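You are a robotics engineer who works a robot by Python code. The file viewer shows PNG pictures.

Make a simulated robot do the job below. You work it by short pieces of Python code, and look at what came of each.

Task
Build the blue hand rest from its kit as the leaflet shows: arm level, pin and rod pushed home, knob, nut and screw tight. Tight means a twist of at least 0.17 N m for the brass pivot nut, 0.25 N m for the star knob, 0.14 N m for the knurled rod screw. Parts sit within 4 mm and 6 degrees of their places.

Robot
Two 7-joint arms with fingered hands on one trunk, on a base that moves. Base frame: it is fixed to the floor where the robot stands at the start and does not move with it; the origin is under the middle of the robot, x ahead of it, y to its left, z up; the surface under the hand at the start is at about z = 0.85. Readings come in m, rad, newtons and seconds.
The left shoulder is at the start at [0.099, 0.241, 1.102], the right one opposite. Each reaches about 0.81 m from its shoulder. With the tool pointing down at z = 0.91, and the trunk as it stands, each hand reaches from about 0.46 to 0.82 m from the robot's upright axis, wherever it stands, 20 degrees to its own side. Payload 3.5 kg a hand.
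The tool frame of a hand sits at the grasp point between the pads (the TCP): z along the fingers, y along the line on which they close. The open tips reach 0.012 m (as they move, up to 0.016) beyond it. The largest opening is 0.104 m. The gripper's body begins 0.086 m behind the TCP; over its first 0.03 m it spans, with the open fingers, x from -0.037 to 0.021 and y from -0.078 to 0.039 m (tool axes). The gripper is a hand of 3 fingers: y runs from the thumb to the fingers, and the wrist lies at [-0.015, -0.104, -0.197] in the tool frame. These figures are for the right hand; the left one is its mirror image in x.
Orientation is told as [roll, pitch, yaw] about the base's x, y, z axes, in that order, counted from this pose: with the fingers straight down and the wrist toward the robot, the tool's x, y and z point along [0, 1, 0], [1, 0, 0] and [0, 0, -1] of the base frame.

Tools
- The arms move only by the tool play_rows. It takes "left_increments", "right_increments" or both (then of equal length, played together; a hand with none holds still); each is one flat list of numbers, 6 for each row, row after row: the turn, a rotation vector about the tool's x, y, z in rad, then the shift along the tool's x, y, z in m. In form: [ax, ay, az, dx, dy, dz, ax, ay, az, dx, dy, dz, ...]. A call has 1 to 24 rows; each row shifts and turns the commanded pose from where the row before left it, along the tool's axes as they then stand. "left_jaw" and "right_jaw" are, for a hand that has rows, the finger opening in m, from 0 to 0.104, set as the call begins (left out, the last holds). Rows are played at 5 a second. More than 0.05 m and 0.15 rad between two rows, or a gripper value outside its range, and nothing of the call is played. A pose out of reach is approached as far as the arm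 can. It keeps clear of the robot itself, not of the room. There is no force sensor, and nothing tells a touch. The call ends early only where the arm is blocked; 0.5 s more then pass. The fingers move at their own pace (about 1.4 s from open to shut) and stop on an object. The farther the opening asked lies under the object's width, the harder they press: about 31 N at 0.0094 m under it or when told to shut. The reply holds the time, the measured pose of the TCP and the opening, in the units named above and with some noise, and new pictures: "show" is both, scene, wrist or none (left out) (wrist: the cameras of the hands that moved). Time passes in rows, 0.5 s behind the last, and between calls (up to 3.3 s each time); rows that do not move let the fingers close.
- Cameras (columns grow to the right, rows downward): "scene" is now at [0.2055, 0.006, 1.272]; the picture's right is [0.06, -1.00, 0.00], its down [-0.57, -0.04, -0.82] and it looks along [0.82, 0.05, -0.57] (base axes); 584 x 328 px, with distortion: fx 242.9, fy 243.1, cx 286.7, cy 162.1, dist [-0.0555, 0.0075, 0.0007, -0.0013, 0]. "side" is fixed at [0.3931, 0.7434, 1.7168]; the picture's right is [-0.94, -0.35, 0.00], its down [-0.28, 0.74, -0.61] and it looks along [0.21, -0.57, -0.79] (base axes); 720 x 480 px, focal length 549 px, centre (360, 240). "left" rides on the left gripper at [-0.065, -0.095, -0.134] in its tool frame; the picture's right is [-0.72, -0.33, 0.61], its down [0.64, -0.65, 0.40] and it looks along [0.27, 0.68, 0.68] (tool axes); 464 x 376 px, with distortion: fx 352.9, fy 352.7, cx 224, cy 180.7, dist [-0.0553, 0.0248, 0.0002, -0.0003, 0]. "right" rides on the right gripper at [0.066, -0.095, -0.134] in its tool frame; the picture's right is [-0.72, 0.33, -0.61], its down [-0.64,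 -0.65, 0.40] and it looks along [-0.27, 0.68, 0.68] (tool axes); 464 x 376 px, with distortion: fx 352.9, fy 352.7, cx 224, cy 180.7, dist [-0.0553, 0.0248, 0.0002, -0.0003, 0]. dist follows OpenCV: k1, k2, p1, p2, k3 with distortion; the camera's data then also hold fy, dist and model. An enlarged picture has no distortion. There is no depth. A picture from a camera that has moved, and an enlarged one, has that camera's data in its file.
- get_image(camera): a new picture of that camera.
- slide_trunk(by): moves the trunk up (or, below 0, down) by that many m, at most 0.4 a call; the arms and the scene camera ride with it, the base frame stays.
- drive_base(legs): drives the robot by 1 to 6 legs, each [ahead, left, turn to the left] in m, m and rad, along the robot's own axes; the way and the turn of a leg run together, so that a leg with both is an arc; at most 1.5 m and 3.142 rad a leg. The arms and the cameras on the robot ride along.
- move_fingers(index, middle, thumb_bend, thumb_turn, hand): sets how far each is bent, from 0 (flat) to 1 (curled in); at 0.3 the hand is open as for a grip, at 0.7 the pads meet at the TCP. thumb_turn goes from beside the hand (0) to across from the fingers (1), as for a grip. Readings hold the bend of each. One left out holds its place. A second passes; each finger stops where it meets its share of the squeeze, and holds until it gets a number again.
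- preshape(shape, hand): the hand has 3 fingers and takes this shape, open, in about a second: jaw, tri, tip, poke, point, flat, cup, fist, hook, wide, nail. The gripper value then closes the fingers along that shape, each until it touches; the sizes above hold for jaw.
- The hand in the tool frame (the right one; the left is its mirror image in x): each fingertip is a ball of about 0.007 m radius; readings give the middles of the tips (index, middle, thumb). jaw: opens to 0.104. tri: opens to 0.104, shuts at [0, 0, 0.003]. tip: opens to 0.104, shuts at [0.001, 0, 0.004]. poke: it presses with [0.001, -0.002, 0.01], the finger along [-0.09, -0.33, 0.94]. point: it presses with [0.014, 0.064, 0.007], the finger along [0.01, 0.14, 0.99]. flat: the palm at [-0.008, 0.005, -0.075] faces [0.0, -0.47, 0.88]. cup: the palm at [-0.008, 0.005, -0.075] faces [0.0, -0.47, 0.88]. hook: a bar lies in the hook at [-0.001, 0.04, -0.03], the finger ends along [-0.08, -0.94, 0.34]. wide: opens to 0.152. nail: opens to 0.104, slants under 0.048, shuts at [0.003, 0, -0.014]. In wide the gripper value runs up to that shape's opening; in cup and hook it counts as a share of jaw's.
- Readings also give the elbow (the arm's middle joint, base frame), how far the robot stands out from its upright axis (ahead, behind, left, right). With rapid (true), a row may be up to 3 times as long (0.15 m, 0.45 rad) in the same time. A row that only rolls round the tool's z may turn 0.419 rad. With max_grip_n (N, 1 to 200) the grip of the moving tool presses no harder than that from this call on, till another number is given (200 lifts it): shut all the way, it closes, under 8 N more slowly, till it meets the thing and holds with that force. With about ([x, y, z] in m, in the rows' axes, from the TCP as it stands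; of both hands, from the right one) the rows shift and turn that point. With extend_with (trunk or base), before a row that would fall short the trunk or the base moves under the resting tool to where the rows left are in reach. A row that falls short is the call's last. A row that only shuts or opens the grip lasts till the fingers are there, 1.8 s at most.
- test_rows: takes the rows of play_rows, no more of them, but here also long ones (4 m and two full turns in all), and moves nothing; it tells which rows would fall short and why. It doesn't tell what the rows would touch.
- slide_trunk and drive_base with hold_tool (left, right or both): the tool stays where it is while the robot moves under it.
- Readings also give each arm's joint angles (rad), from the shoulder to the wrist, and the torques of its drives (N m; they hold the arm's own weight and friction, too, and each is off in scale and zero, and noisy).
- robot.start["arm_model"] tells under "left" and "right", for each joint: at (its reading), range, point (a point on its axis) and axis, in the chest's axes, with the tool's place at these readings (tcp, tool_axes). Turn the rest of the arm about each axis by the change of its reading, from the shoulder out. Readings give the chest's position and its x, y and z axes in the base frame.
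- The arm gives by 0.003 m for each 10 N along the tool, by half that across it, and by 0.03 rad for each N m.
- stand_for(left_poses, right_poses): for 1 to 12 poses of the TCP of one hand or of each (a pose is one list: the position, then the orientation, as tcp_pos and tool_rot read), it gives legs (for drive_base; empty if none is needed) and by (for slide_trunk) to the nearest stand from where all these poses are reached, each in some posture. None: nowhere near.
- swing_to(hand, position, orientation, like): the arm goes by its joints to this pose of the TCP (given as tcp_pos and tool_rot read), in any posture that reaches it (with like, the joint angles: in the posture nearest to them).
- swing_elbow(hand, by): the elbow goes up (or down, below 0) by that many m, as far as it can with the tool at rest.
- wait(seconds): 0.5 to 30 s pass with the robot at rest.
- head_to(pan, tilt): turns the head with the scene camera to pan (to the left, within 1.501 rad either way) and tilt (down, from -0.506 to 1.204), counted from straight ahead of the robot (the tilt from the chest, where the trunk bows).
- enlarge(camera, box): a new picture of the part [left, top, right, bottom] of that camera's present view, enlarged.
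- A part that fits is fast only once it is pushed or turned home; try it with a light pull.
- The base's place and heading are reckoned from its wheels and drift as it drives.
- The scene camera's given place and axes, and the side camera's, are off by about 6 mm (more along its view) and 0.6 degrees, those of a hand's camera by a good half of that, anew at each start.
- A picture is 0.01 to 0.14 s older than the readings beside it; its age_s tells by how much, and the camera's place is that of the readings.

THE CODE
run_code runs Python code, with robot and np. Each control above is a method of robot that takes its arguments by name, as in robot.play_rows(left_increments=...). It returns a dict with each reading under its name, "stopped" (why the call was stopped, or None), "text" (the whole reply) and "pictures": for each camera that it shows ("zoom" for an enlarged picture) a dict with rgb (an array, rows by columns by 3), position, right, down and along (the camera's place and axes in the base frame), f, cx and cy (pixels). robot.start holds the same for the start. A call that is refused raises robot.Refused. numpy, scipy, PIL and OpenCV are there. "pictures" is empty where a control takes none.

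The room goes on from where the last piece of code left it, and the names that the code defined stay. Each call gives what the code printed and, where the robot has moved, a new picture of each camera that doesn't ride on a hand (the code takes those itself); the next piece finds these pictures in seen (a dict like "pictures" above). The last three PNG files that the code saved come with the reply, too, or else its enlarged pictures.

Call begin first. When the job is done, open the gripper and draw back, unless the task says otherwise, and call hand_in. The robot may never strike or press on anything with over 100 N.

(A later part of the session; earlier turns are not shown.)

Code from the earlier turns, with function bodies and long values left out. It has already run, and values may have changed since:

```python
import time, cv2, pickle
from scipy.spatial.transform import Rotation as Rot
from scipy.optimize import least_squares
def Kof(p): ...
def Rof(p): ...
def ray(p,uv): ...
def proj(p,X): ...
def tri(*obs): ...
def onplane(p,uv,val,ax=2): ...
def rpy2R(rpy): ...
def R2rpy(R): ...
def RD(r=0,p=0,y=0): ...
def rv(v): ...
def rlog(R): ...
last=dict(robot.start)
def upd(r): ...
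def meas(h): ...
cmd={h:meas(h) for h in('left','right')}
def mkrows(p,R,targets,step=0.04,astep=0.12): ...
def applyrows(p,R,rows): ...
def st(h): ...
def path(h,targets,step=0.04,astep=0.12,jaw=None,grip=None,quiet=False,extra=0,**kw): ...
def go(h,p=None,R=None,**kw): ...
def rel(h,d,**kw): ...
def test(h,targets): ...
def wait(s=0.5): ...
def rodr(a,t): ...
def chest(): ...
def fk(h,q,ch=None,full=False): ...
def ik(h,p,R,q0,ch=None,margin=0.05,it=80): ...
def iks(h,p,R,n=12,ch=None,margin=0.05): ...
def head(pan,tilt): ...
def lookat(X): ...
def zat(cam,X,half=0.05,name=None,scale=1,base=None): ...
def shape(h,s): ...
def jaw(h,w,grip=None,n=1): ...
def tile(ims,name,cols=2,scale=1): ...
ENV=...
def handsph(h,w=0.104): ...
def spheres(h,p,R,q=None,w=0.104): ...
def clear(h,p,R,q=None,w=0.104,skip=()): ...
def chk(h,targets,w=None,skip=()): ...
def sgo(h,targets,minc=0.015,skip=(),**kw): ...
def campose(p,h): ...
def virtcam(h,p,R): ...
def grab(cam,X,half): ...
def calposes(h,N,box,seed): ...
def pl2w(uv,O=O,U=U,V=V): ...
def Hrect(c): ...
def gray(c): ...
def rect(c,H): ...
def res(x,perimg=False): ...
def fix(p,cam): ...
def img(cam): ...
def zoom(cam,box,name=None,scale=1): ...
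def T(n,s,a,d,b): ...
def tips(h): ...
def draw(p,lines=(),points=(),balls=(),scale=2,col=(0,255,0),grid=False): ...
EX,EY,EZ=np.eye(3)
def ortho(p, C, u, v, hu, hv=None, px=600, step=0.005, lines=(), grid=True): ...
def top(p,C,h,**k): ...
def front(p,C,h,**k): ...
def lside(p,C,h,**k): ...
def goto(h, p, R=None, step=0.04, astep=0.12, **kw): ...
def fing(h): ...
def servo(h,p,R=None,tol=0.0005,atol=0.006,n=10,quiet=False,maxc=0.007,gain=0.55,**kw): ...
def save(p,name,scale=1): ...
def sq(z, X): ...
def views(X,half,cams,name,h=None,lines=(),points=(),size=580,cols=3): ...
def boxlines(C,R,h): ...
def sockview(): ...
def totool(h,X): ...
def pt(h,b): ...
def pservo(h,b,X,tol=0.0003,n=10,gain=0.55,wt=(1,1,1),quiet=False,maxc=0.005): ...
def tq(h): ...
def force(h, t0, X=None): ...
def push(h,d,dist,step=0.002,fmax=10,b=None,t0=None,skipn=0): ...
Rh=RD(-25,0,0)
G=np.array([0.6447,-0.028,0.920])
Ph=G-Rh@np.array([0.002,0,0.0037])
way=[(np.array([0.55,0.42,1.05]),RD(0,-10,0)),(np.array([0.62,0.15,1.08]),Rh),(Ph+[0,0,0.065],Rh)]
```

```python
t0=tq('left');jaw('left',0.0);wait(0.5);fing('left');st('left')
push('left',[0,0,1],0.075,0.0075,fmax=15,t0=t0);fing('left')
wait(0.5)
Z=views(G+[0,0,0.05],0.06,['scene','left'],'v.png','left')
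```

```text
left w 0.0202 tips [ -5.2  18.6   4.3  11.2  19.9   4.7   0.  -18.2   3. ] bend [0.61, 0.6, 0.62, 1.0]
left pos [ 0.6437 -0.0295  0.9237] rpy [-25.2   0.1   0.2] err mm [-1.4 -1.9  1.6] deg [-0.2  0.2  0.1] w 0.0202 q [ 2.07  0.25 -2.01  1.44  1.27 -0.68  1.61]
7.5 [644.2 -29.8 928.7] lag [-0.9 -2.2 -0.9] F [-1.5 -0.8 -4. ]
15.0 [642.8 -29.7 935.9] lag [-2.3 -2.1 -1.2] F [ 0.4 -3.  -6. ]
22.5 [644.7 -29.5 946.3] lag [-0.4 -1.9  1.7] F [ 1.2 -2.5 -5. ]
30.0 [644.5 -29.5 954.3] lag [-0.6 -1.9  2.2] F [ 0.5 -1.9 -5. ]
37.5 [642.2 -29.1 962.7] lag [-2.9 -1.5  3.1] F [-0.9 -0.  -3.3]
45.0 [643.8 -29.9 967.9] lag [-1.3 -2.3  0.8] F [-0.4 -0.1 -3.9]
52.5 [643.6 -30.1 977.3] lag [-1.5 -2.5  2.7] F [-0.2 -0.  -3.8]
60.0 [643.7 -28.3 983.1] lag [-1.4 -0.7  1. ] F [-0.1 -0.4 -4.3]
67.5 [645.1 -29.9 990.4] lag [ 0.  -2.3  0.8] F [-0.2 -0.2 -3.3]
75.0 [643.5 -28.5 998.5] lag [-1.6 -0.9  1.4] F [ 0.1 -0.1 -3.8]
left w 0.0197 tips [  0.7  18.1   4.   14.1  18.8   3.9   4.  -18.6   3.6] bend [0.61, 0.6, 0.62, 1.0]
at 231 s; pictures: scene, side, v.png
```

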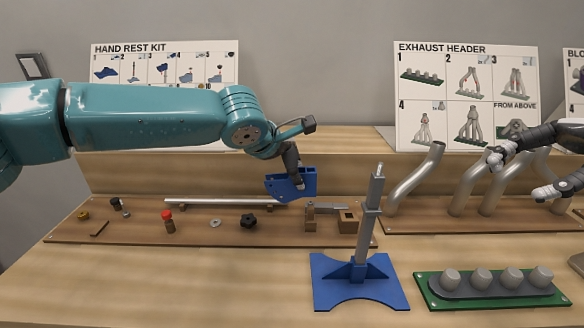

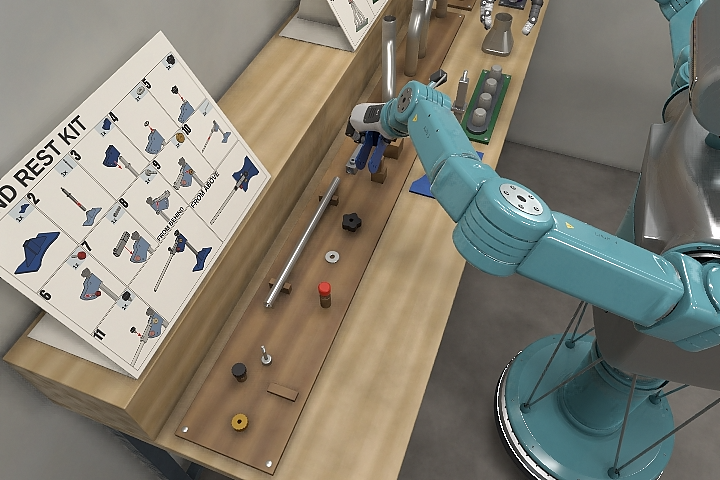

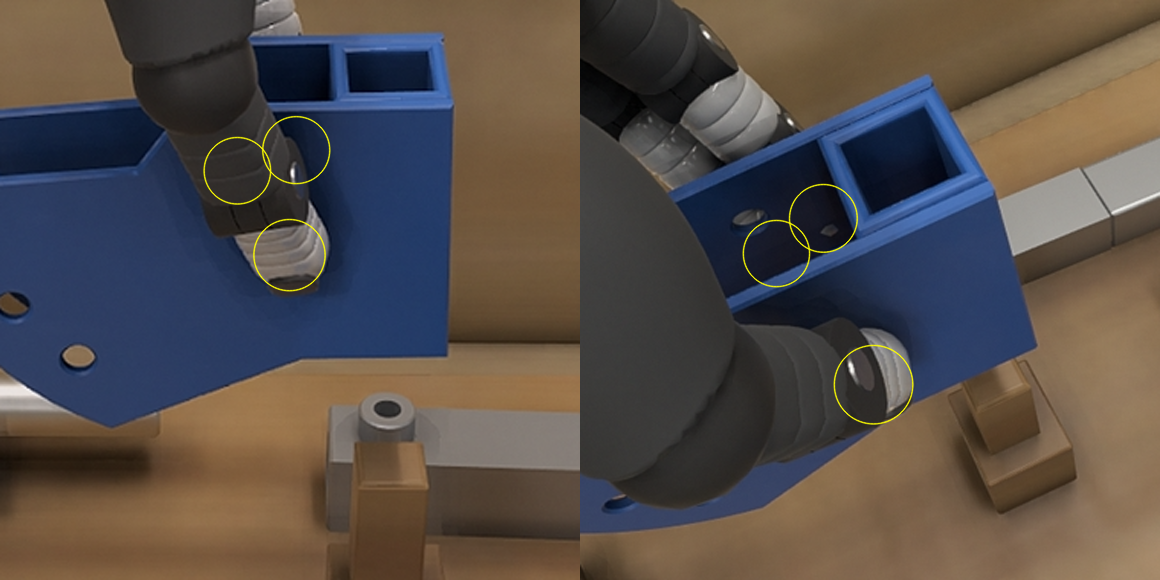

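```python
def circ(C,u,v,r,n=24,a0=0,a1=2*np.pi):
    a=np.linspace(a0,a1,n+1);return np.array(C)+r*(np.outer(np.cos(a),u)+np.outer(np.sin(a),v))
def hp(y,z):
    a=np.radians(1.0);d=np.array([y+49.5,z-950.3]);return np.array([d[0]*np.cos(a)-d[1]*np.sin(a),d[0]*np.sin(a)+d[1]*np.cos(a)])/1000
outl=[hp(*a) for a in[(47.5,931),(-0.5,935),(-10,949.3),(-61,950.1),(-62.2,891.5),(-34,890.7),(5.5,873.5)]]
holes=[hp(*a) for a in[(-20,935),(33.5,919.7),(25.3,903.2),(12.5,890)]]
print(np.array(outl)*1000,np.array(holes)*1000)
def plate(x,idx=None): return np.array([[x,*a] for a in (outl if idx is None else [outl[i] for i in idx])])
sqr=lambda h,z:np.array([[h,h,z],[h,-h,z],[-h,-h,z],[-h,h,z],[h,h,z]])
HEAD_F=[plate(-0.0144)]+[circ([-0.0144,*c],EY,EZ,0.0036) for c in holes]
HEAD_T=[sqr(0.0085,0.0),plate(0.0144,[0,1,2,3])]
HEAD_B=[plate(0.0144)]+[circ([0.0144,*c],EY,EZ,0.0036) for c in holes]
def xf(L,p,R): return [l@R.T+p for l in L]
def samp(L,ds=0.0015):
    P=[];Tn=[]
    for l in L:
        for a,b in zip(l[:-1],l[1:]):
            n=max(1,int(np.linalg.norm(b-a)/ds))
            for k in range(n): P.append(a+(b-a)*(k+.5)/n);Tn.append((b-a)/np.linalg.norm(b-a))
    return np.array(P),np.array(Tn)
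from scipy.ndimage import map_coordinates
def edgefit(items,p,R,radii=(0.003,0.002,0.001,0.0006,0.0005),prior=(0.004,0.06),thr=3,ds=0.0012,free=(1,1,1,1,1,1)):
    p=np.array(p,float);pi,Ri=p.copy(),R.copy();free=np.array(free,float)
    ims=[cv2.GaussianBlur(np.ascontiguousarray(z['rgb']).astype(np.float32),(0,0),1.0) for z,_ in items]
    for rad in radii:
        D=[]
        for (z,L),im in zip(items,ims):
            P,Tn=samp(L(p,R,z) if callable(L) else L,ds);W=P@R.T+p;u=proj(z,W);t=proj(z,W+Tn@R.T*1e-4)-u;t/=np.linalg.norm(t,axis=1)[:,None]+1e-12;nr=np.c_[-t[:,1],t[:,0]]
            sc=z['f']/((p-z['position'])@z['along']);k=max(2.5,rad*sc);s=np.arange(-k,k+.01,0.5)
            Q=u[:,None]+s[None,:,None]*nr[:,None];H,Wd=im.shape[:2]
            ok=(Q[...,0].min(1)>2)&(Q[...,0].max(1)<Wd-3)&(Q[...,1].min(1)>2)&(Q[...,1].max(1)<H-3)
            g=0
            for c in range(3):
                f=lambda o:sum(map_coordinates(im[...,c],[(Q+o*nr[:,None]+e*t[:,None])[...,1],(Q+o*nr[:,None]+e*t[:,None])[...,0]],order=1) for e in(-1.5,0,1.5))/3
                g=g+(f(0.75)-f(-0.75))**2
            g=np.sqrt(g);j=(np.minimum(g,60)*np.exp(-0.5*(s/k)**2)+g*0.02).argmax(1);ar=np.arange(len(j))
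            for _ in range(4):
                j=np.clip(j,1,len(s)-2);j=j+(g[ar,j+1]>g[ar,j])*1-((g[ar,j-1]>g[ar,j])&(g[ar,j+1]<=g[ar,j]))*1
            ok&=(g[ar,j]>thr)&(j>0)&(j<len(s)-1)
            D.append((z,P[ok],nr[ok],Q[ar,j][ok],sc))
        def f(x):
            x=x*free;R1=rv(x[3:])@R;p1=p+x[:3]
            r=[((proj(z,P@R1.T+p1)-q)*n).sum(1)/sc/max(0.00015,rad/5) for z,P,n,q,sc in D if len(P)]
            return np.concatenate(r+[(p1-pi)/prior[0],rlog(R1@Ri.T)/prior[1]])
        s_=least_squares(f,np.zeros(6),loss='cauchy',x_scale=[1e-3]*3+[1e-2]*3,diff_step=None)
        x=s_.x*free;R=rv(x[3:])@R;p=p+x[:3]
    r=f(np.zeros(6))[:-6]*0.15
    return p,R,(len(r),round(float(np.median(np.abs(r))),2))
def showfit(items,p,R,name,size=600,X=None,extra=()):
    o=[]
    for z,L in items:
        zz=sq(z,p if X is None else X);o.append(draw(zz,xf(L(p,R,z) if callable(L) else L,p,R)+list(extra),scale=size/z['rgb'].shape[0]))
    tile(o,name,min(3,len(o)))
def eul(R): return np.degrees(Rot.from_matrix(R).as_rotvec()).round(2)
sgo('left',[(cmd['left'][0]+[0,0,0.18],Rh),(np.array([0.512,-0.06,1.175]),Rh)],step=0.02)
head(-0.2,0.35);wait(0.5)
p0=meas('left')[0]+[0,-0.0175,0.025]
its=[(zat('scene',p0+[0,0.035,-0.035],0.05),HEAD_F+HEAD_T),(zat('left',p0+[0,0.01,-0.025],0.045),HEAD_F+HEAD_T)]
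pH,RH,q=edgefit(its,p0,np.eye(3),radii=(0.005,0.004,0.003,0.002,0.001,0.0006,0.0005));print(pH,eul(RH),q);showfit(its,pH,RH,'v.png',X=p0+[0,0.02,-0.03],size=800)
```

```text
[[ 97.3221 -17.6042]
 [ 49.2596 -14.4425]
 [ 39.5114  -0.3105]
 [-11.4948  -0.4007]
 [-11.6719 -59.0127]
 [ 16.5378 -59.3204]
 [ 56.332  -75.8284]] [[ 29.7625 -14.7828]
 [ 83.5214 -29.1468]
 [ 75.6106 -45.7874]
 [ 63.0429 -59.2088]]
left pos [ 0.5115 -0.0598  1.1776] rpy [-25.2  -0.3   0.2] err mm [-0.5  0.2  2.6] deg [-0.2 -0.3  0.2] w 0.0199 q [ 2.59  0.28 -1.72  1.61  1.75 -1.11  1.57]
[ 0.5123 -0.0776  1.2021] [-1.95  0.09 -1.23] (532, 0.19)
at 237 s; pictures: scene, side, v.png
```

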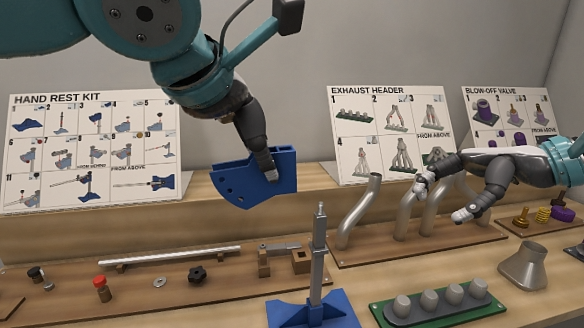

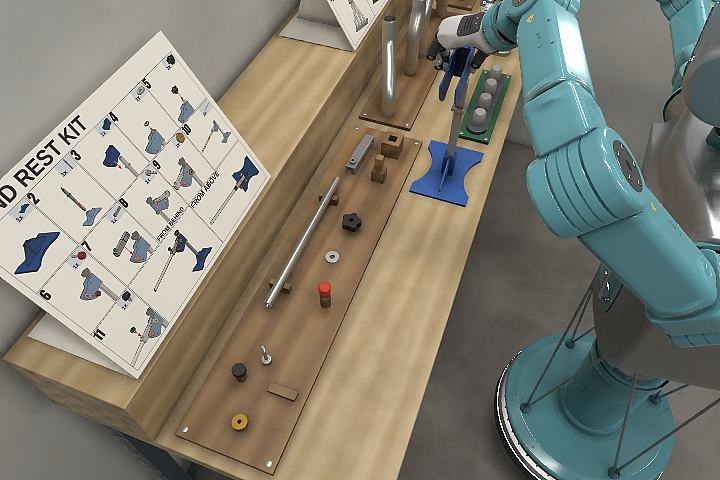

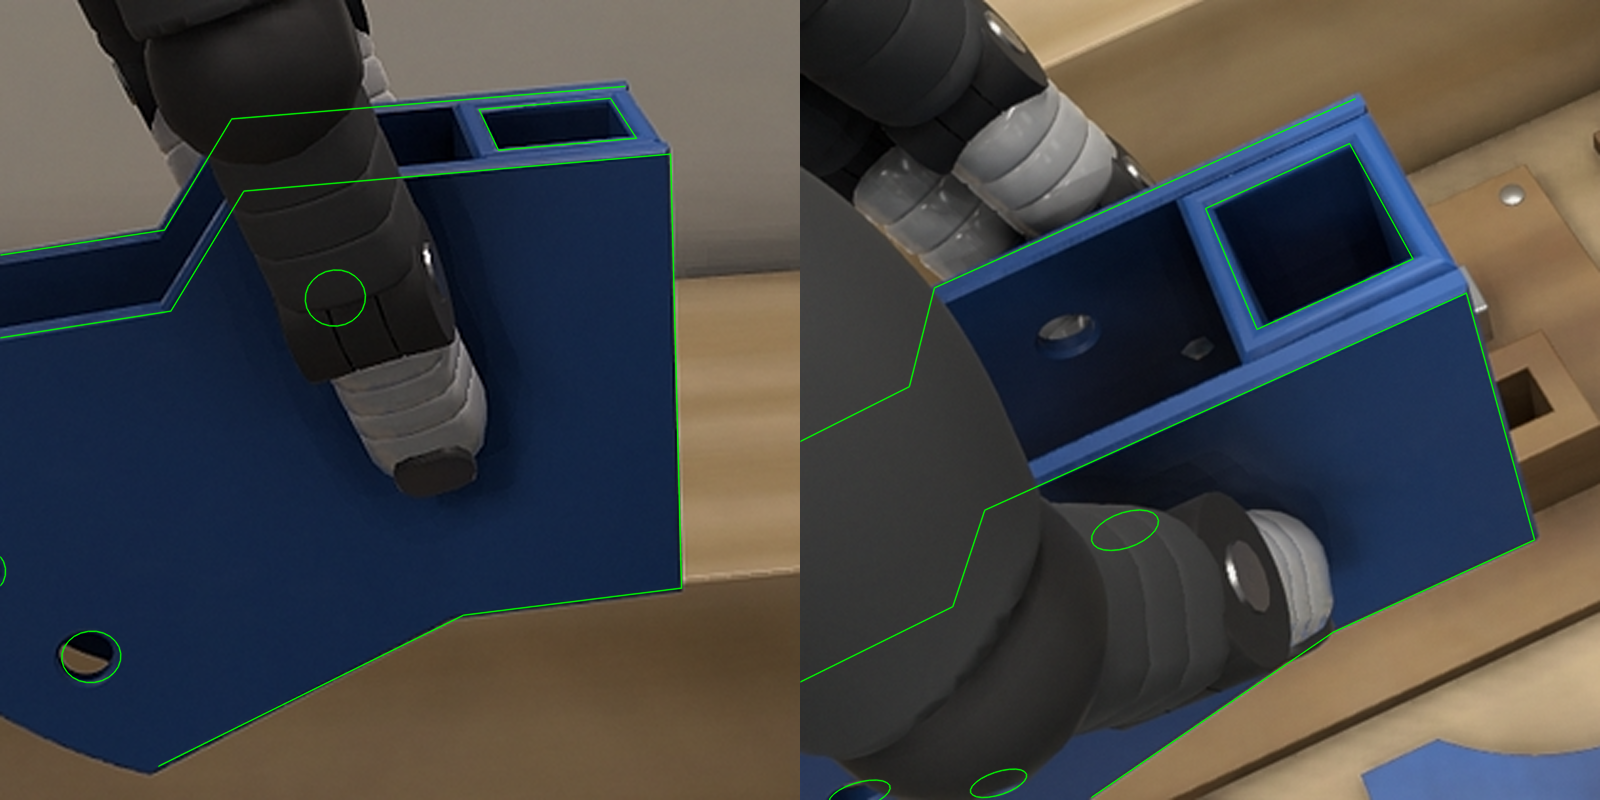

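```python
def grasp_tf(h,p,R): pm,Rm=meas(h);return Rm.T@(p-pm),Rm.T@R
def tool_for(g,p,R): Rt=R@g[1].T;return np.array(p)-Rt@g[0],Rt
def held(h,g): pm,Rm=meas(h);return pm+Rm@g[0],Rm@g[1]
gH=grasp_tf('left',pH,RH)
PT=np.array([0.5116,-0.1313,1.096])
t,Rt=tool_for(gH,PT+[0,0,0.06+0.035],np.eye(3));go('left',t,Rt,step=0.012);servo('left',t,Rt,tol=0.001)
t,Rt=tool_for(gH,PT+[0,0,0.06+0.005],np.eye(3));goto('left',t,Rt,step=0.006,tol=0.0006)
wait(0.5)
p0,R0h=held('left',gH)
HEAD_S=[plate(-0.0144,[0,1,2,3]),plate(0.0144,[0,1,2,3]),sqr(0.0085,0)]
its=[(zat('scene',p0+[0,0.035,-0.04],0.055),HEAD_F+HEAD_T),(zat('left',p0+[0,0.01,-0.035],0.045),HEAD_F+HEAD_T)]
pH,RH,q=edgefit(its,p0,R0h);print(p0,eul(R0h),pH,eul(RH),q)
POSTL=boxlines(PT-[0,0,0.03],np.eye(3),[0.008,0.008,0.03])
showfit(its+[(zat('side',p0+[0,0.02,-0.04],0.055),HEAD_F+HEAD_B+HEAD_T)],pH,RH,'v.png',X=p0+[0,0.02,-0.045],size=600,extra=POSTL)
```

```text
left pos [ 0.5091 -0.1135  1.168 ] rpy [-23.3  -0.3   1.1] err mm [-1.4 -0.7  1.1] deg [-0.1  0.1 -0.3] w 0.0199 q [ 2.59  0.09 -1.73  1.47  1.75 -1.13  1.61]
left at [ 0.5095 -0.1141  1.1679] off mm [-0.97 -1.28  1.02] deg [ 0.11  0.18 -0.19] cmd off [ 1.3 -0.1 -1.5] n 9
left at [ 0.5106 -0.1129  1.1371] off mm [ 0.13 -0.08  0.22] deg [-0.17  0.17 -0.19] cmd off [ 1.3  1.4 -1.4] n 4
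[ 0.5121 -0.1316  1.161 ] [-0.17  0.17 -0.19] [ 0.5126 -0.1304  1.161 ] [-0.52  0.25 -0.48] (609, 0.18)
at 248 s; pictures: scene, side, v.png
```

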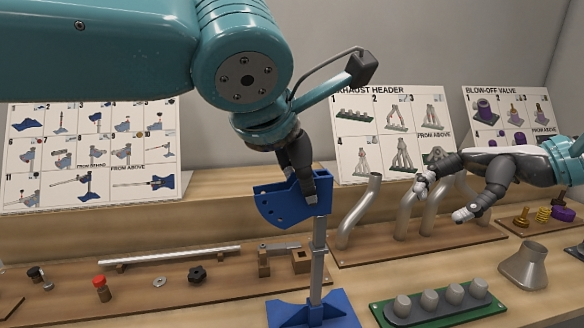

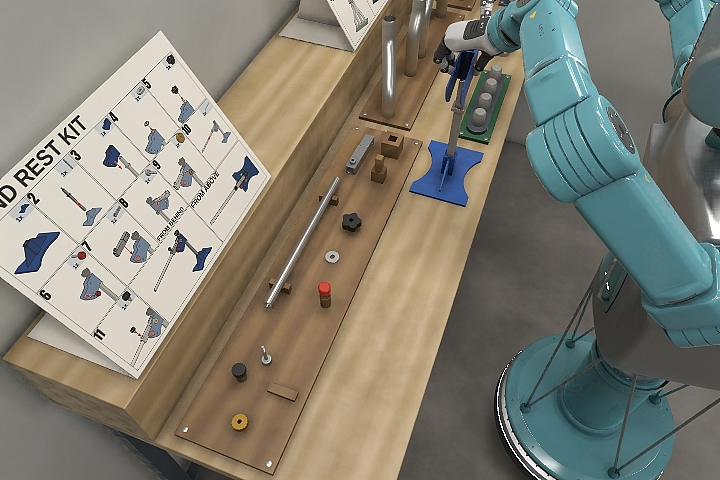

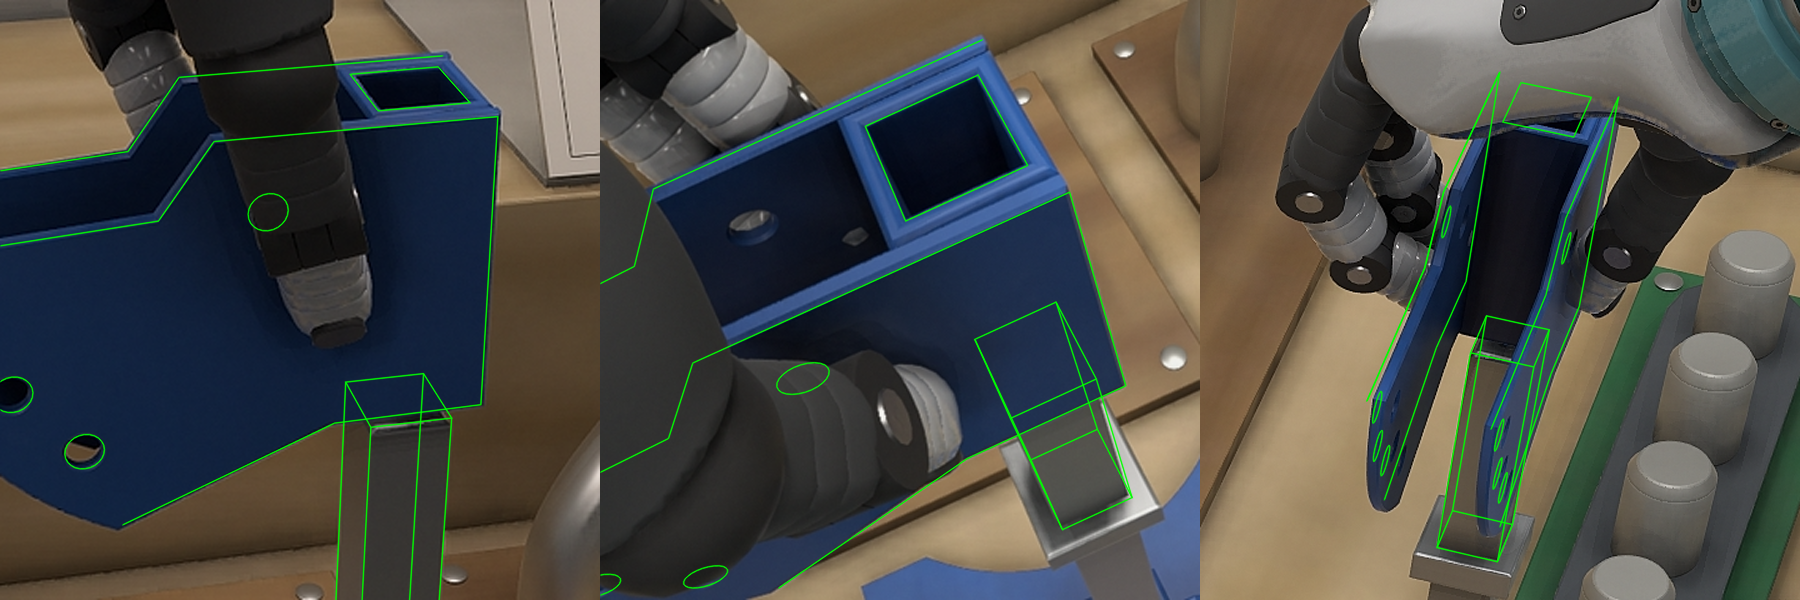

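```python
gH=grasp_tf('left',pH,RH)
rel('left',[-0.0004,-0.0003,-0.001],quiet=True)
t0=push('left',[0,0,-1],0.068,0.003,fmax=11,b=gH[0])
```

```text
3.0 [ 510.8 -128.5 1156.4] lag [-2.2  0.5  0.8] F [ 0.2 -0.2 -1. ]
6.0 [ 511.1 -130.4 1153.4] lag [-1.9 -1.4  0.8] F [ 0.5 -0.4 -0.3]
9.0 [ 512.8 -130.8 1151.1] lag [-0.2 -1.8  1.5] F [ 0.9 -0.4 -0.9]
12.0 [ 511.8 -128.9 1147.7] lag [-1.2  0.1  1.1] F [ 1.3 -0.7 -0.9]
15.0 [ 512.3 -130.4 1145.1] lag [-0.7 -1.4  1.5] F [ 0.7 -0.2 -0.6]
18.0 [ 511.7 -130.7 1142.2] lag [-1.3 -1.7  1.6] F [ 1.1 -0.5 -1. ]
21.0 [ 510.7 -130.  1140.1] lag [-2.3 -1.   2.5] F [ 1.  -0.6 -0.6]
24.0 [ 511.9 -130.1 1135.6] lag [-1.1 -1.   1. ] F [ 1.2 -0.7 -1.4]
27.0 [ 510.6 -130.6 1132.8] lag [-2.3 -1.5  1.2] F [ 1.2 -0.9 -0.7]
30.0 [ 512.2 -130.7 1130.3] lag [-0.7 -1.6  1.7] F [ 0.7 -0.3 -0.5]
33.0 [ 513.  -130.7 1127.9] lag [ 0.1 -1.6  2.3] F [ 1.  -0.6 -0.8]
36.0 [ 511.6 -129.7 1124. ] lag [-1.2 -0.7  1.3] F [ 1.4 -0.9 -1. ]
39.0 [ 512.5 -130.  1120.3] lag [-0.4 -1.   0.6] F [ 1.3 -0.8 -0.7]
42.0 [ 513. -131. 1117.] lag [ 0.1 -1.9  0.4] F [ 0.8 -0.4 -0.7]
45.0 [ 512.2 -130.9 1113.5] lag [-0.7 -1.8 -0.1] F [ 1.3 -0.8 -1.1]
48.0 [ 512.6 -130.2 1111.5] lag [-0.3 -1.2  0.9] F [ 1.3 -1.  -1.1]
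51.0 [ 513.4 -131.1 1107.7] lag [ 0.5 -2.1  0.1] F [ 1.  -0.6 -1. ]
54.0 [ 512.  -131.4 1104.6] lag [-0.9 -2.3 -0. ] F [ 1.1 -0.8 -1. ]
57.0 [ 511.8 -130.1 1102.8] lag [-1.1 -1.   1.2] F [ 1.1 -0.6 -0.9]
60.0 [ 512.  -130.3 1098.6] lag [-0.9 -1.2 -0. ] F [ 1.1 -0.6 -0.7]
63.0 [ 512.4 -131.4 1095.6] lag [-0.5 -2.3 -0. ] F [ 1.5 -1.1 -1.7]
66.0 [ 512.6 -131.6 1095.1] lag [-0.3 -2.5  2.5] F [ 0.8 -0.2  2.2]
68.0 [ 513.2 -129.9 1093.5] lag [ 0.3 -0.9  2.8] F [0.4 0.5 6.7]
at 261 s; pictures: scene, side
```

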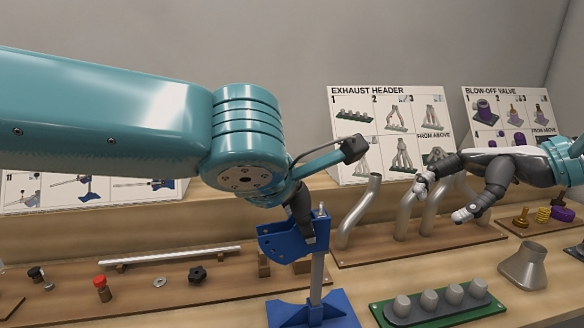

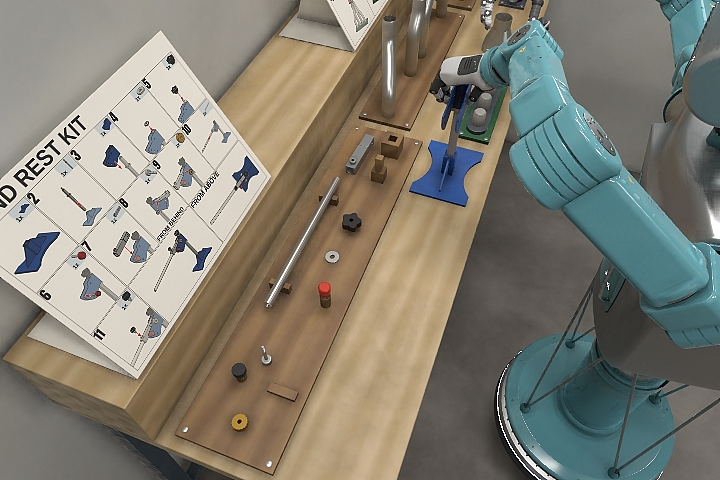

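```python
push('left',[0,0,-1],0.002,0.002,fmax=11,b=gH[0],t0=t0)
rel('left',[0,0,0.003],quiet=True)
jaw('left',0.06);wait(0.5)
rel('left',[0,0.035,0.075],step=0.015)
ENV.pop('head');ENV['bracket']=([0.496,-0.145,1.02],[0.527,-0.033,1.118]);ENV['peg']=([0.63,-0.064,0.85],[0.66,-0.036,0.93])
sgo('left',[(np.array([0.56,0.12,1.15]),RD(-10,0,0)),(np.array([0.60,0.22,1.02]),RD(0,0,0))])
wait(0.5)
def fithead(cams=('scene','side'),name='v.png',extra=(),items=None):
    global pH,RH
    its=[(zat(c,pH+RH@[0,0.035,-0.035],0.055),{'side':HEAD_S+[plate(-0.0144,[3,4])]}.get(c,HEAD_F+HEAD_T)) for c in cams]
    pH,RH,q=edgefit(its,pH,RH);print('head',pH,eul(RH),q)
    if name: showfit(its,pH,RH,name,X=pH+RH@[0,0.03,-0.03],size=600,extra=extra)
pH,RH=PT.copy(),np.eye(3);fithead(('scene',))
```

```text
2.0 [ 513.2 -129.5 1093.2] lag [ 0.4 -0.5  4.5] F [0.4 0.5 8.9]
left pos [ 0.5114 -0.0782  1.1429] rpy [-23.2  -0.2   1. ] err mm [ 0.  -1.4  0.5] deg [-0.2  0.3 -0.1] w 0.0601 q [ 2.58  0.22 -1.77  1.64  1.7  -1.08  1.66]
left pos [0.5985 0.2188 1.0183] rpy [-0.3  0.2 -0.3] err mm [-1.5 -1.2 -1.7] deg [-0.3  0.2 -0.3] w 0.0601 q [ 2.42  0.77 -2.04  1.77  1.46 -1.1   1.03]
head [ 0.5093 -0.1289  1.0972] [-0.59 -0.52 -0.01] (423, 0.01)
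at 269 s; pictures: scene, side, v.png
```

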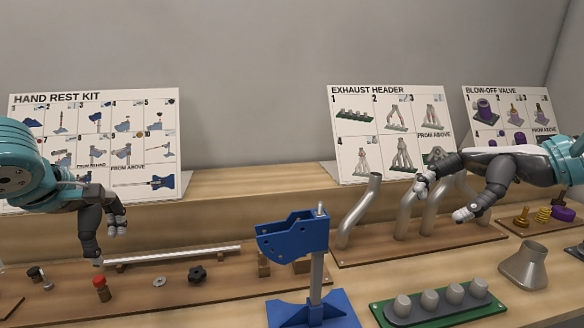

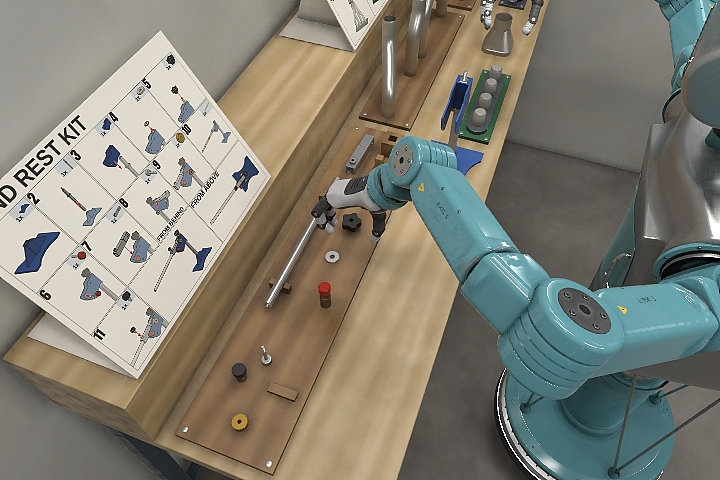

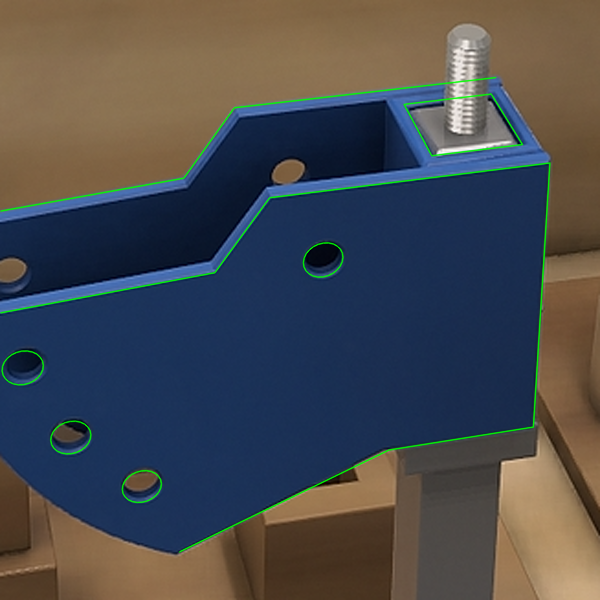

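```python
head(0.25,0.65);wait(0.5)
W0=np.array([0.6587,0.1796,0.8653]);K0=np.array([0.6509,0.0964,0.8846])
o=[]
for C in(W0,K0):
    for c in('scene','side','left'): o.append(top(zat(c,C,0.025),C,0.025,px=500))
tile(o,'v.png',3)
o=[]
for C in(W0,K0):
    for c in('scene','left'):
        z=zat(c,C,0.025);d=C-z['position'];d[2]=0;d/=np.linalg.norm(d);o.append(ortho(z,C-d*(0.012 if C is W0 else 0.0),np.cross(d,EZ),EZ,0.03,px=440))
tile(o,'w.png',4)
```

```text
at 271 s; pictures: scene, side, v.png, w.png
```

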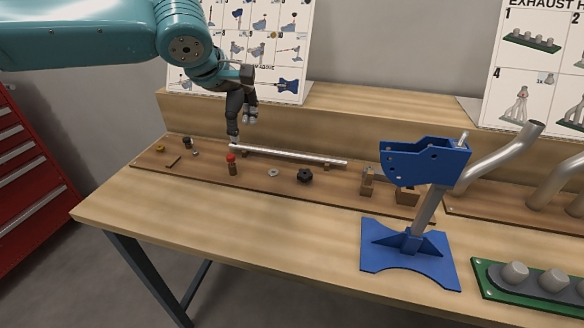

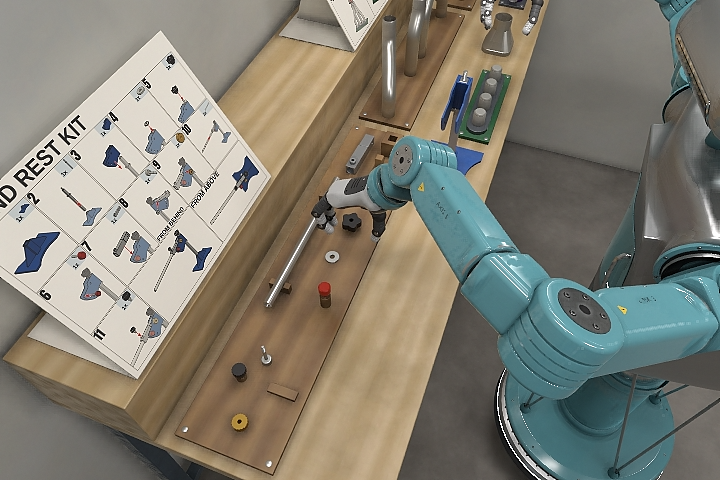

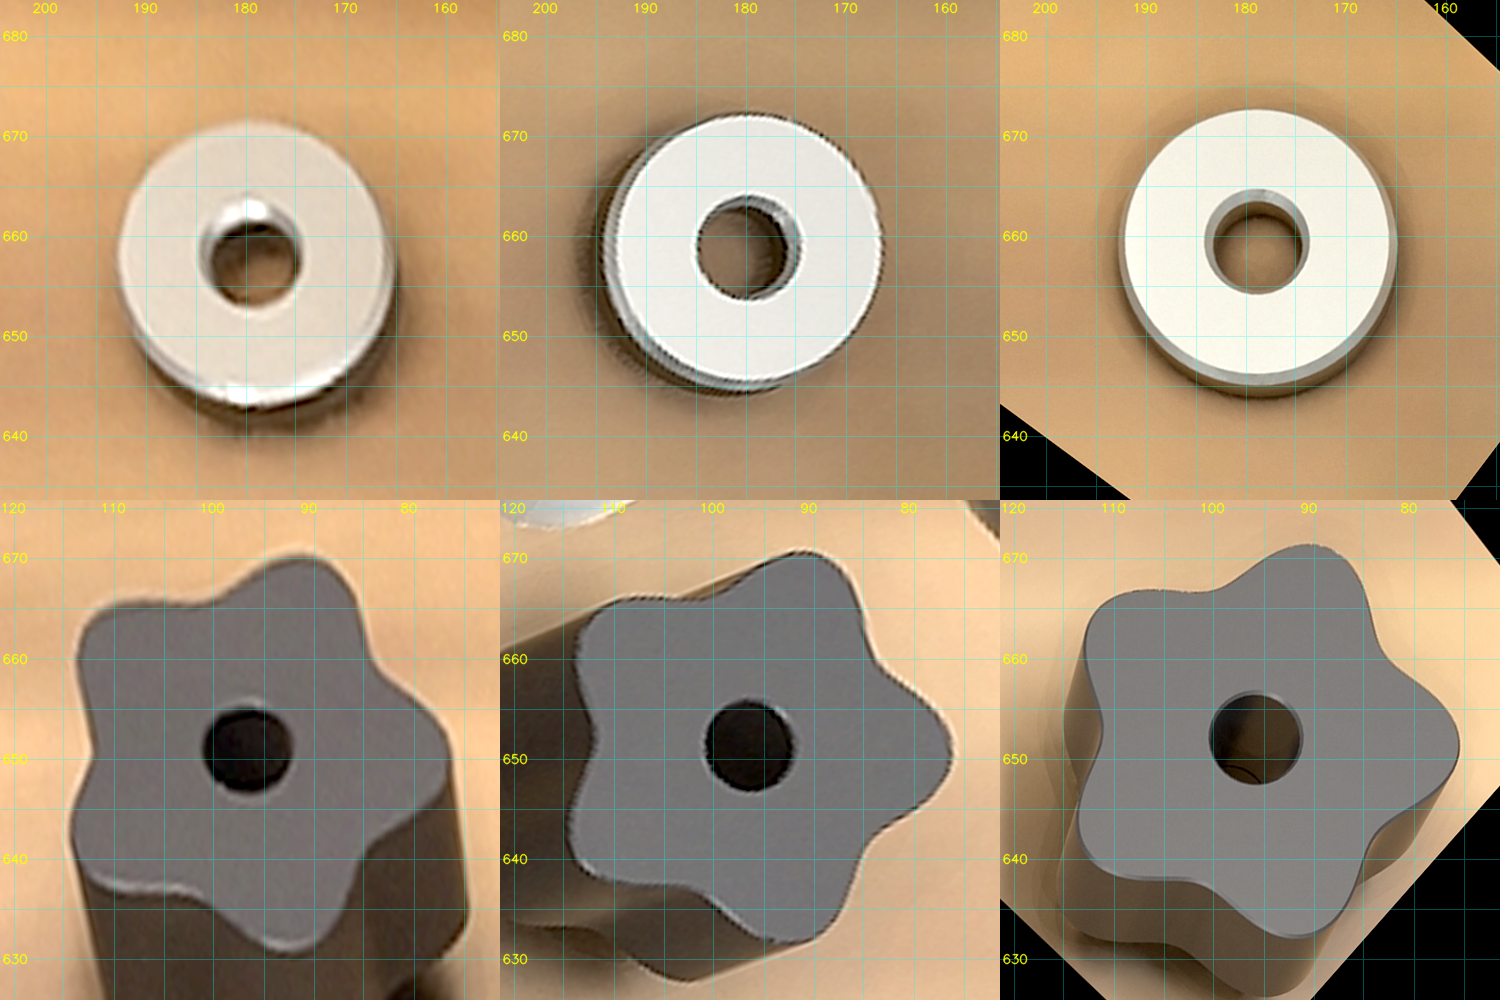

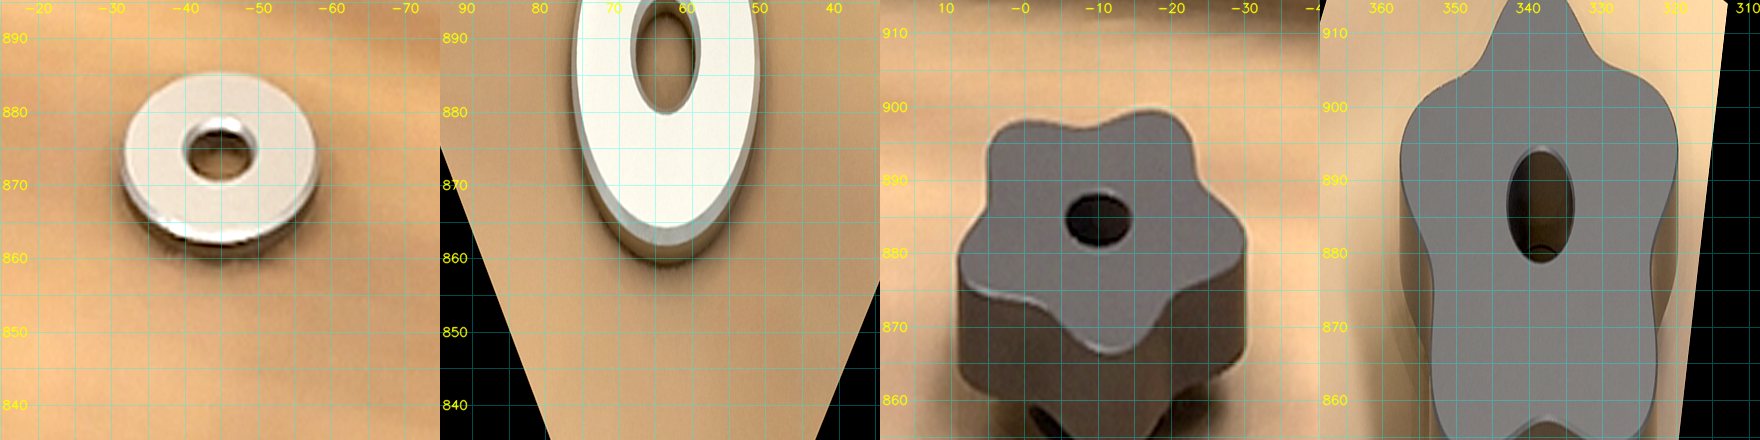

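```python
shape('left','nail')
for w in(0.028,0.038):
    jaw('left',w);wait(0.5);fing('left')
Rw=RD(0,0,-30)
tp=np.array(last['left_fingertips']);mid=(tp[0]+tp[2])/2
W0=np.array([0.6594,0.1788,0.861])
Pw=W0+[0,0,0.02]-Rw@mid
print(test('left',[(Pw,Rw),(Pw+[0,0,0.3],Rw),(np.array([0.5116,-0.1313,1.14]),Rw),(np.array([0.5116,-0.1313,1.09]),Rw)]))
print(chk('left',[(Pw,Rw)],skip=('table',)))
go('left',Pw+[0,0,0.03],Rw);go('left',Pw,Rw,step=0.01);servo('left',Pw,Rw)
Z=views(W0+[0,0,0.012],0.035,['scene','side','left'],'v.png','left')
```

```text
left w 0.028 tips [ -2.3  21.3 -13.9   9.4  -4.2 -46.9  -2.1 -22.4 -14.8] bend [0.71, 0.93, 0.5, 1.0]
left w 0.0375 tips [ -1.   25.9 -13.6   9.4  -4.2 -46.9  -2.2 -26.8 -15.8] bend [0.66, 0.93, 0.45, 1.0]
every row is in reach
left fingertips at the last pose, as now bent (base frame): [[0.533, -0.146, 1.105], [0.512, -0.122, 1.138], [0.486, -0.12, 1.106]]
((-0.007, 'rod', 4), True)
left pos [0.6584 0.1803 0.8949] rpy [ -0.4  -0.2 -30.2] err mm [-2.2  0.3 -1.4] deg [-0.5  0.  -0.2] w 0.0375 q [ 2.02  0.65 -1.98  1.42  1.64 -0.7   0.26]
left pos [0.6597 0.1791 0.866 ] rpy [ -0.3  -0.3 -30.1] err mm [-0.9 -0.9 -0.3] deg [-0.4 -0.1 -0.1] w 0.0375 q [ 1.97  0.64 -1.99  1.41  1.59 -0.65  0.3 ]
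left at [0.6611 0.1795 0.8662] off mm [ 0.51 -0.46 -0.1 ] deg [0.01 0.13 0.09] cmd off [0.4 2.1 0.7] n 9
at 283 s; pictures: scene, side, v.png
```

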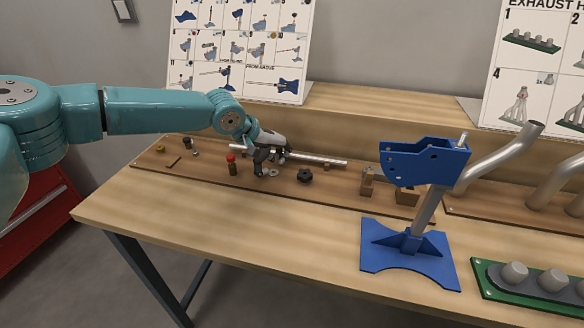

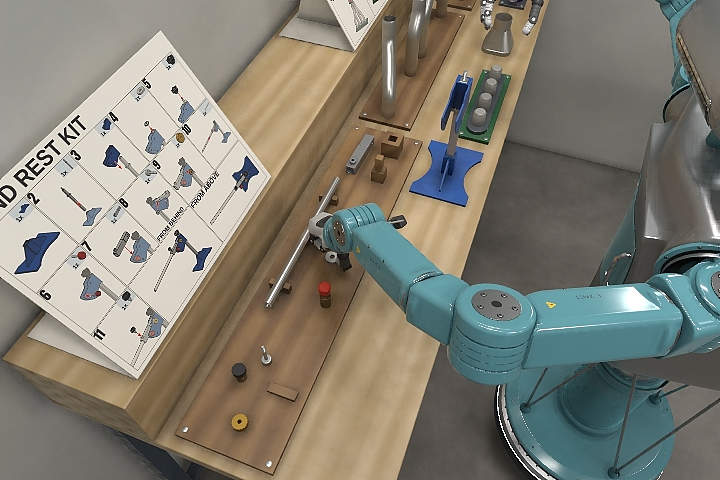

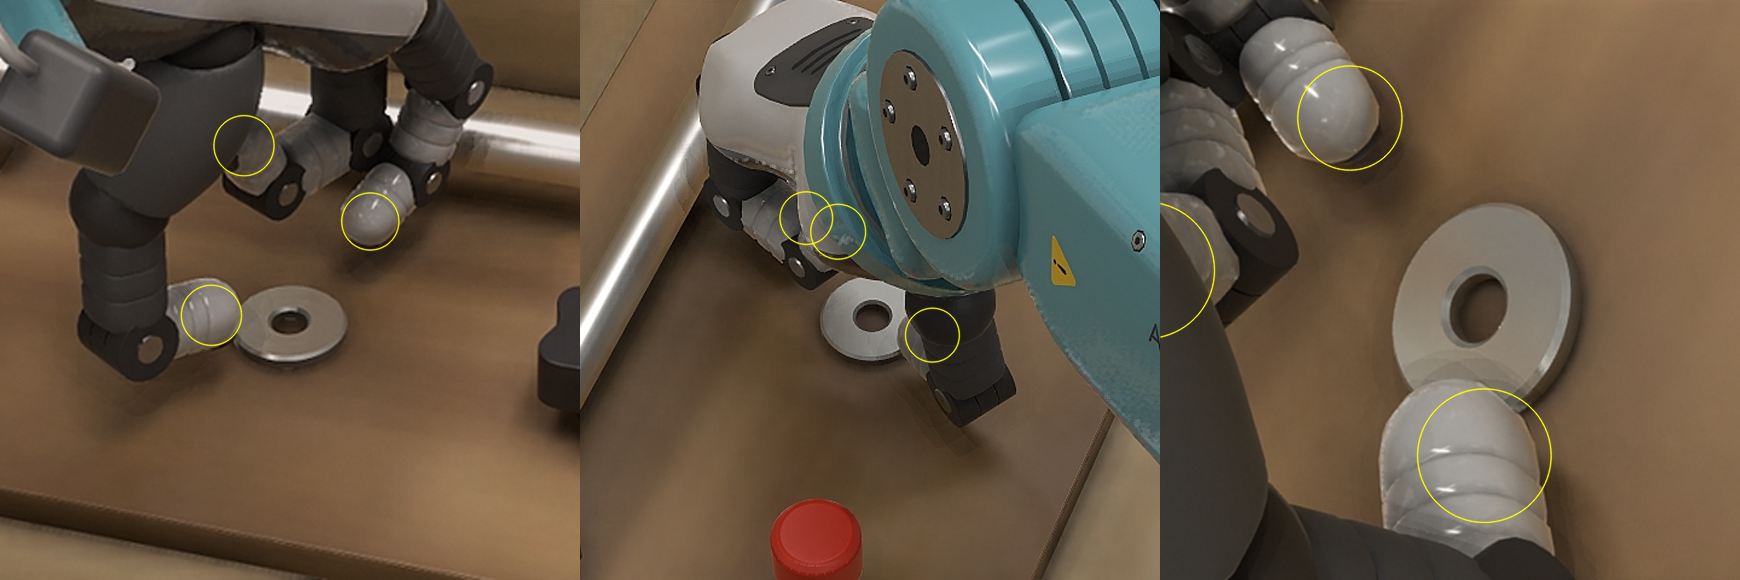

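```python
rel('left',[0,0,0.015],quiet=True)
Rw=RD(0,0,-55);mid=np.array([-0.0006,-0.0005,-0.0147])
go('left',W0+[0,0,0.035]-Rw@mid,Rw,step=0.01)
Pw=W0+[0,0,0.016]-Rw@mid
go('left',Pw,Rw,step=0.01);servo('left',Pw,Rw)
z=zat('left',W0,0.04);zs=zat('side',W0+[0.03,0,0.02],0.06);z3=zat('scene',W0+[0.0,0,0.02],0.06)
its=[(z,[circ([0,0,0],EX,EY,0.0132),circ([0,0,0],EX,EY,0.0052)])]
pw,_,q=edgefit(its,W0+[0,0,0.004],np.eye(3),free=(1,1,0,0,0,0));print(pw,q)
tile([draw(z,xf(its[0][1],pw,np.eye(3)),scale=1.3),zs,draw(z3,scale=1.3)],'v.png',3)
```

```text
left pos [0.6599 0.1763 0.8807] rpy [ -0.4  -0.2 -54.9] err mm [-0.3 -2.4 -0.6] deg [-0.4  0.2  0.1] w 0.0375 q [ 1.83  0.62 -1.73  1.17  1.98 -0.88 -0.55]
left pos [0.6591 0.1771 0.8623] rpy [ -0.4  -0.2 -54.9] err mm [-1.1 -1.6  0. ] deg [-0.4  0.2  0.1] w 0.0375 q [ 1.81  0.61 -1.76  1.17  2.   -0.83 -0.57]
left at [0.6598 0.1776 0.8626] off mm [-0.38 -1.13  0.3 ] deg [ 0.08 -0.01 -0.  ] cmd off [0.2 1.  0.7] n 9
[0.6594 0.1753 0.865 ] (6, 0.06)
at 292 s; pictures: scene, side, v.png
```

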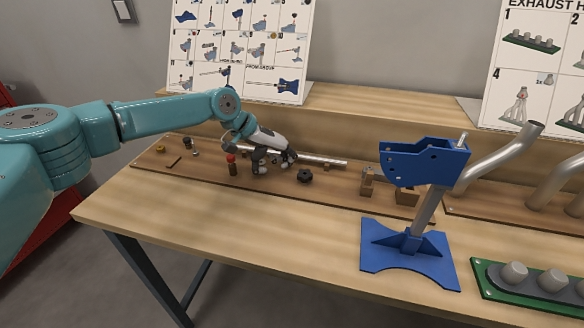

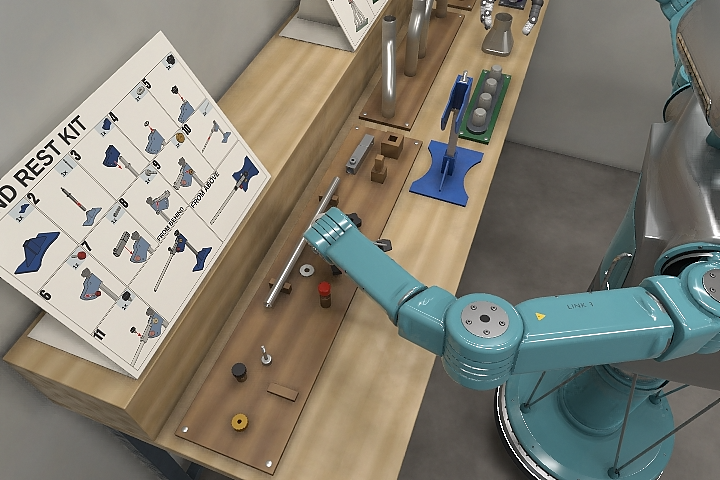

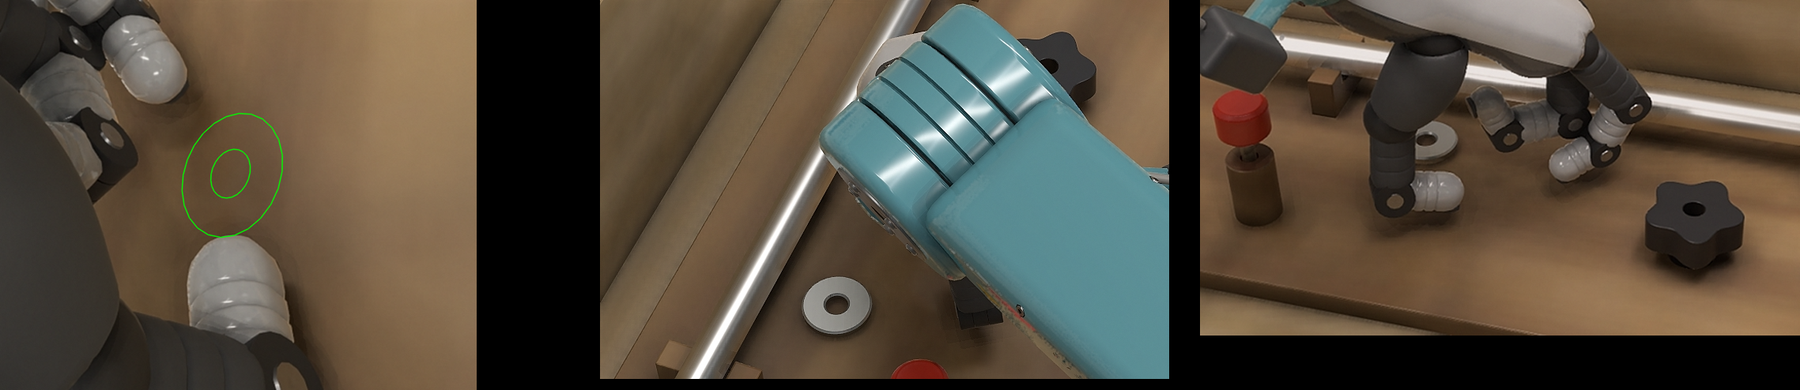

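```python
fing('left');st('left')
zlow=zat('scene',W0+[0,0,0.01],0.03)
rel('left',[0,0,0.03],step=0.01);rel('left',[-0.03,0.0,0.07],step=0.02);wait(0.5)
W1=onplane(zs,(237,305),0.865);print(W1)
o=[top(zat(c,W1,0.025),W1,0.025,px=500) for c in('scene','side','left')]
tile(o,'v.png',3);save(zlow,'w.png',2)
```

```text
left w 0.0375 tips [ -1.   25.9 -13.6   9.4  -4.2 -46.9  -2.2 -26.8 -15.8] bend [0.66, 0.93, 0.45, 1.0]
left pos [0.6598 0.1776 0.8626] rpy [  0.1   0.1 -55. ] err mm [-0.6 -2.1 -0.4] deg [-0.1  0.1  0. ] w 0.0375 q [ 1.81  0.61 -1.76  1.17  1.98 -0.84 -0.56]
left pos [0.6595 0.178  0.8925] rpy [  0.1   0.1 -55. ] err mm [-0.9 -1.7 -0.5] deg [-0.1  0.1  0. ] w 0.0375 q [ 1.86  0.62 -1.74  1.18  1.98 -0.89 -0.53]
left pos [0.6303 0.1788 0.9624] rpy [  0.1   0.1 -55. ] err mm [-0.1 -0.9 -0.6] deg [-0.1  0.1  0. ] w 0.0375 q [ 2.01  0.71 -1.74  1.36  1.97 -0.97 -0.39]
[0.7228 0.2044 0.865 ]
at 295 s; pictures: scene, side, v.png, w.png
```

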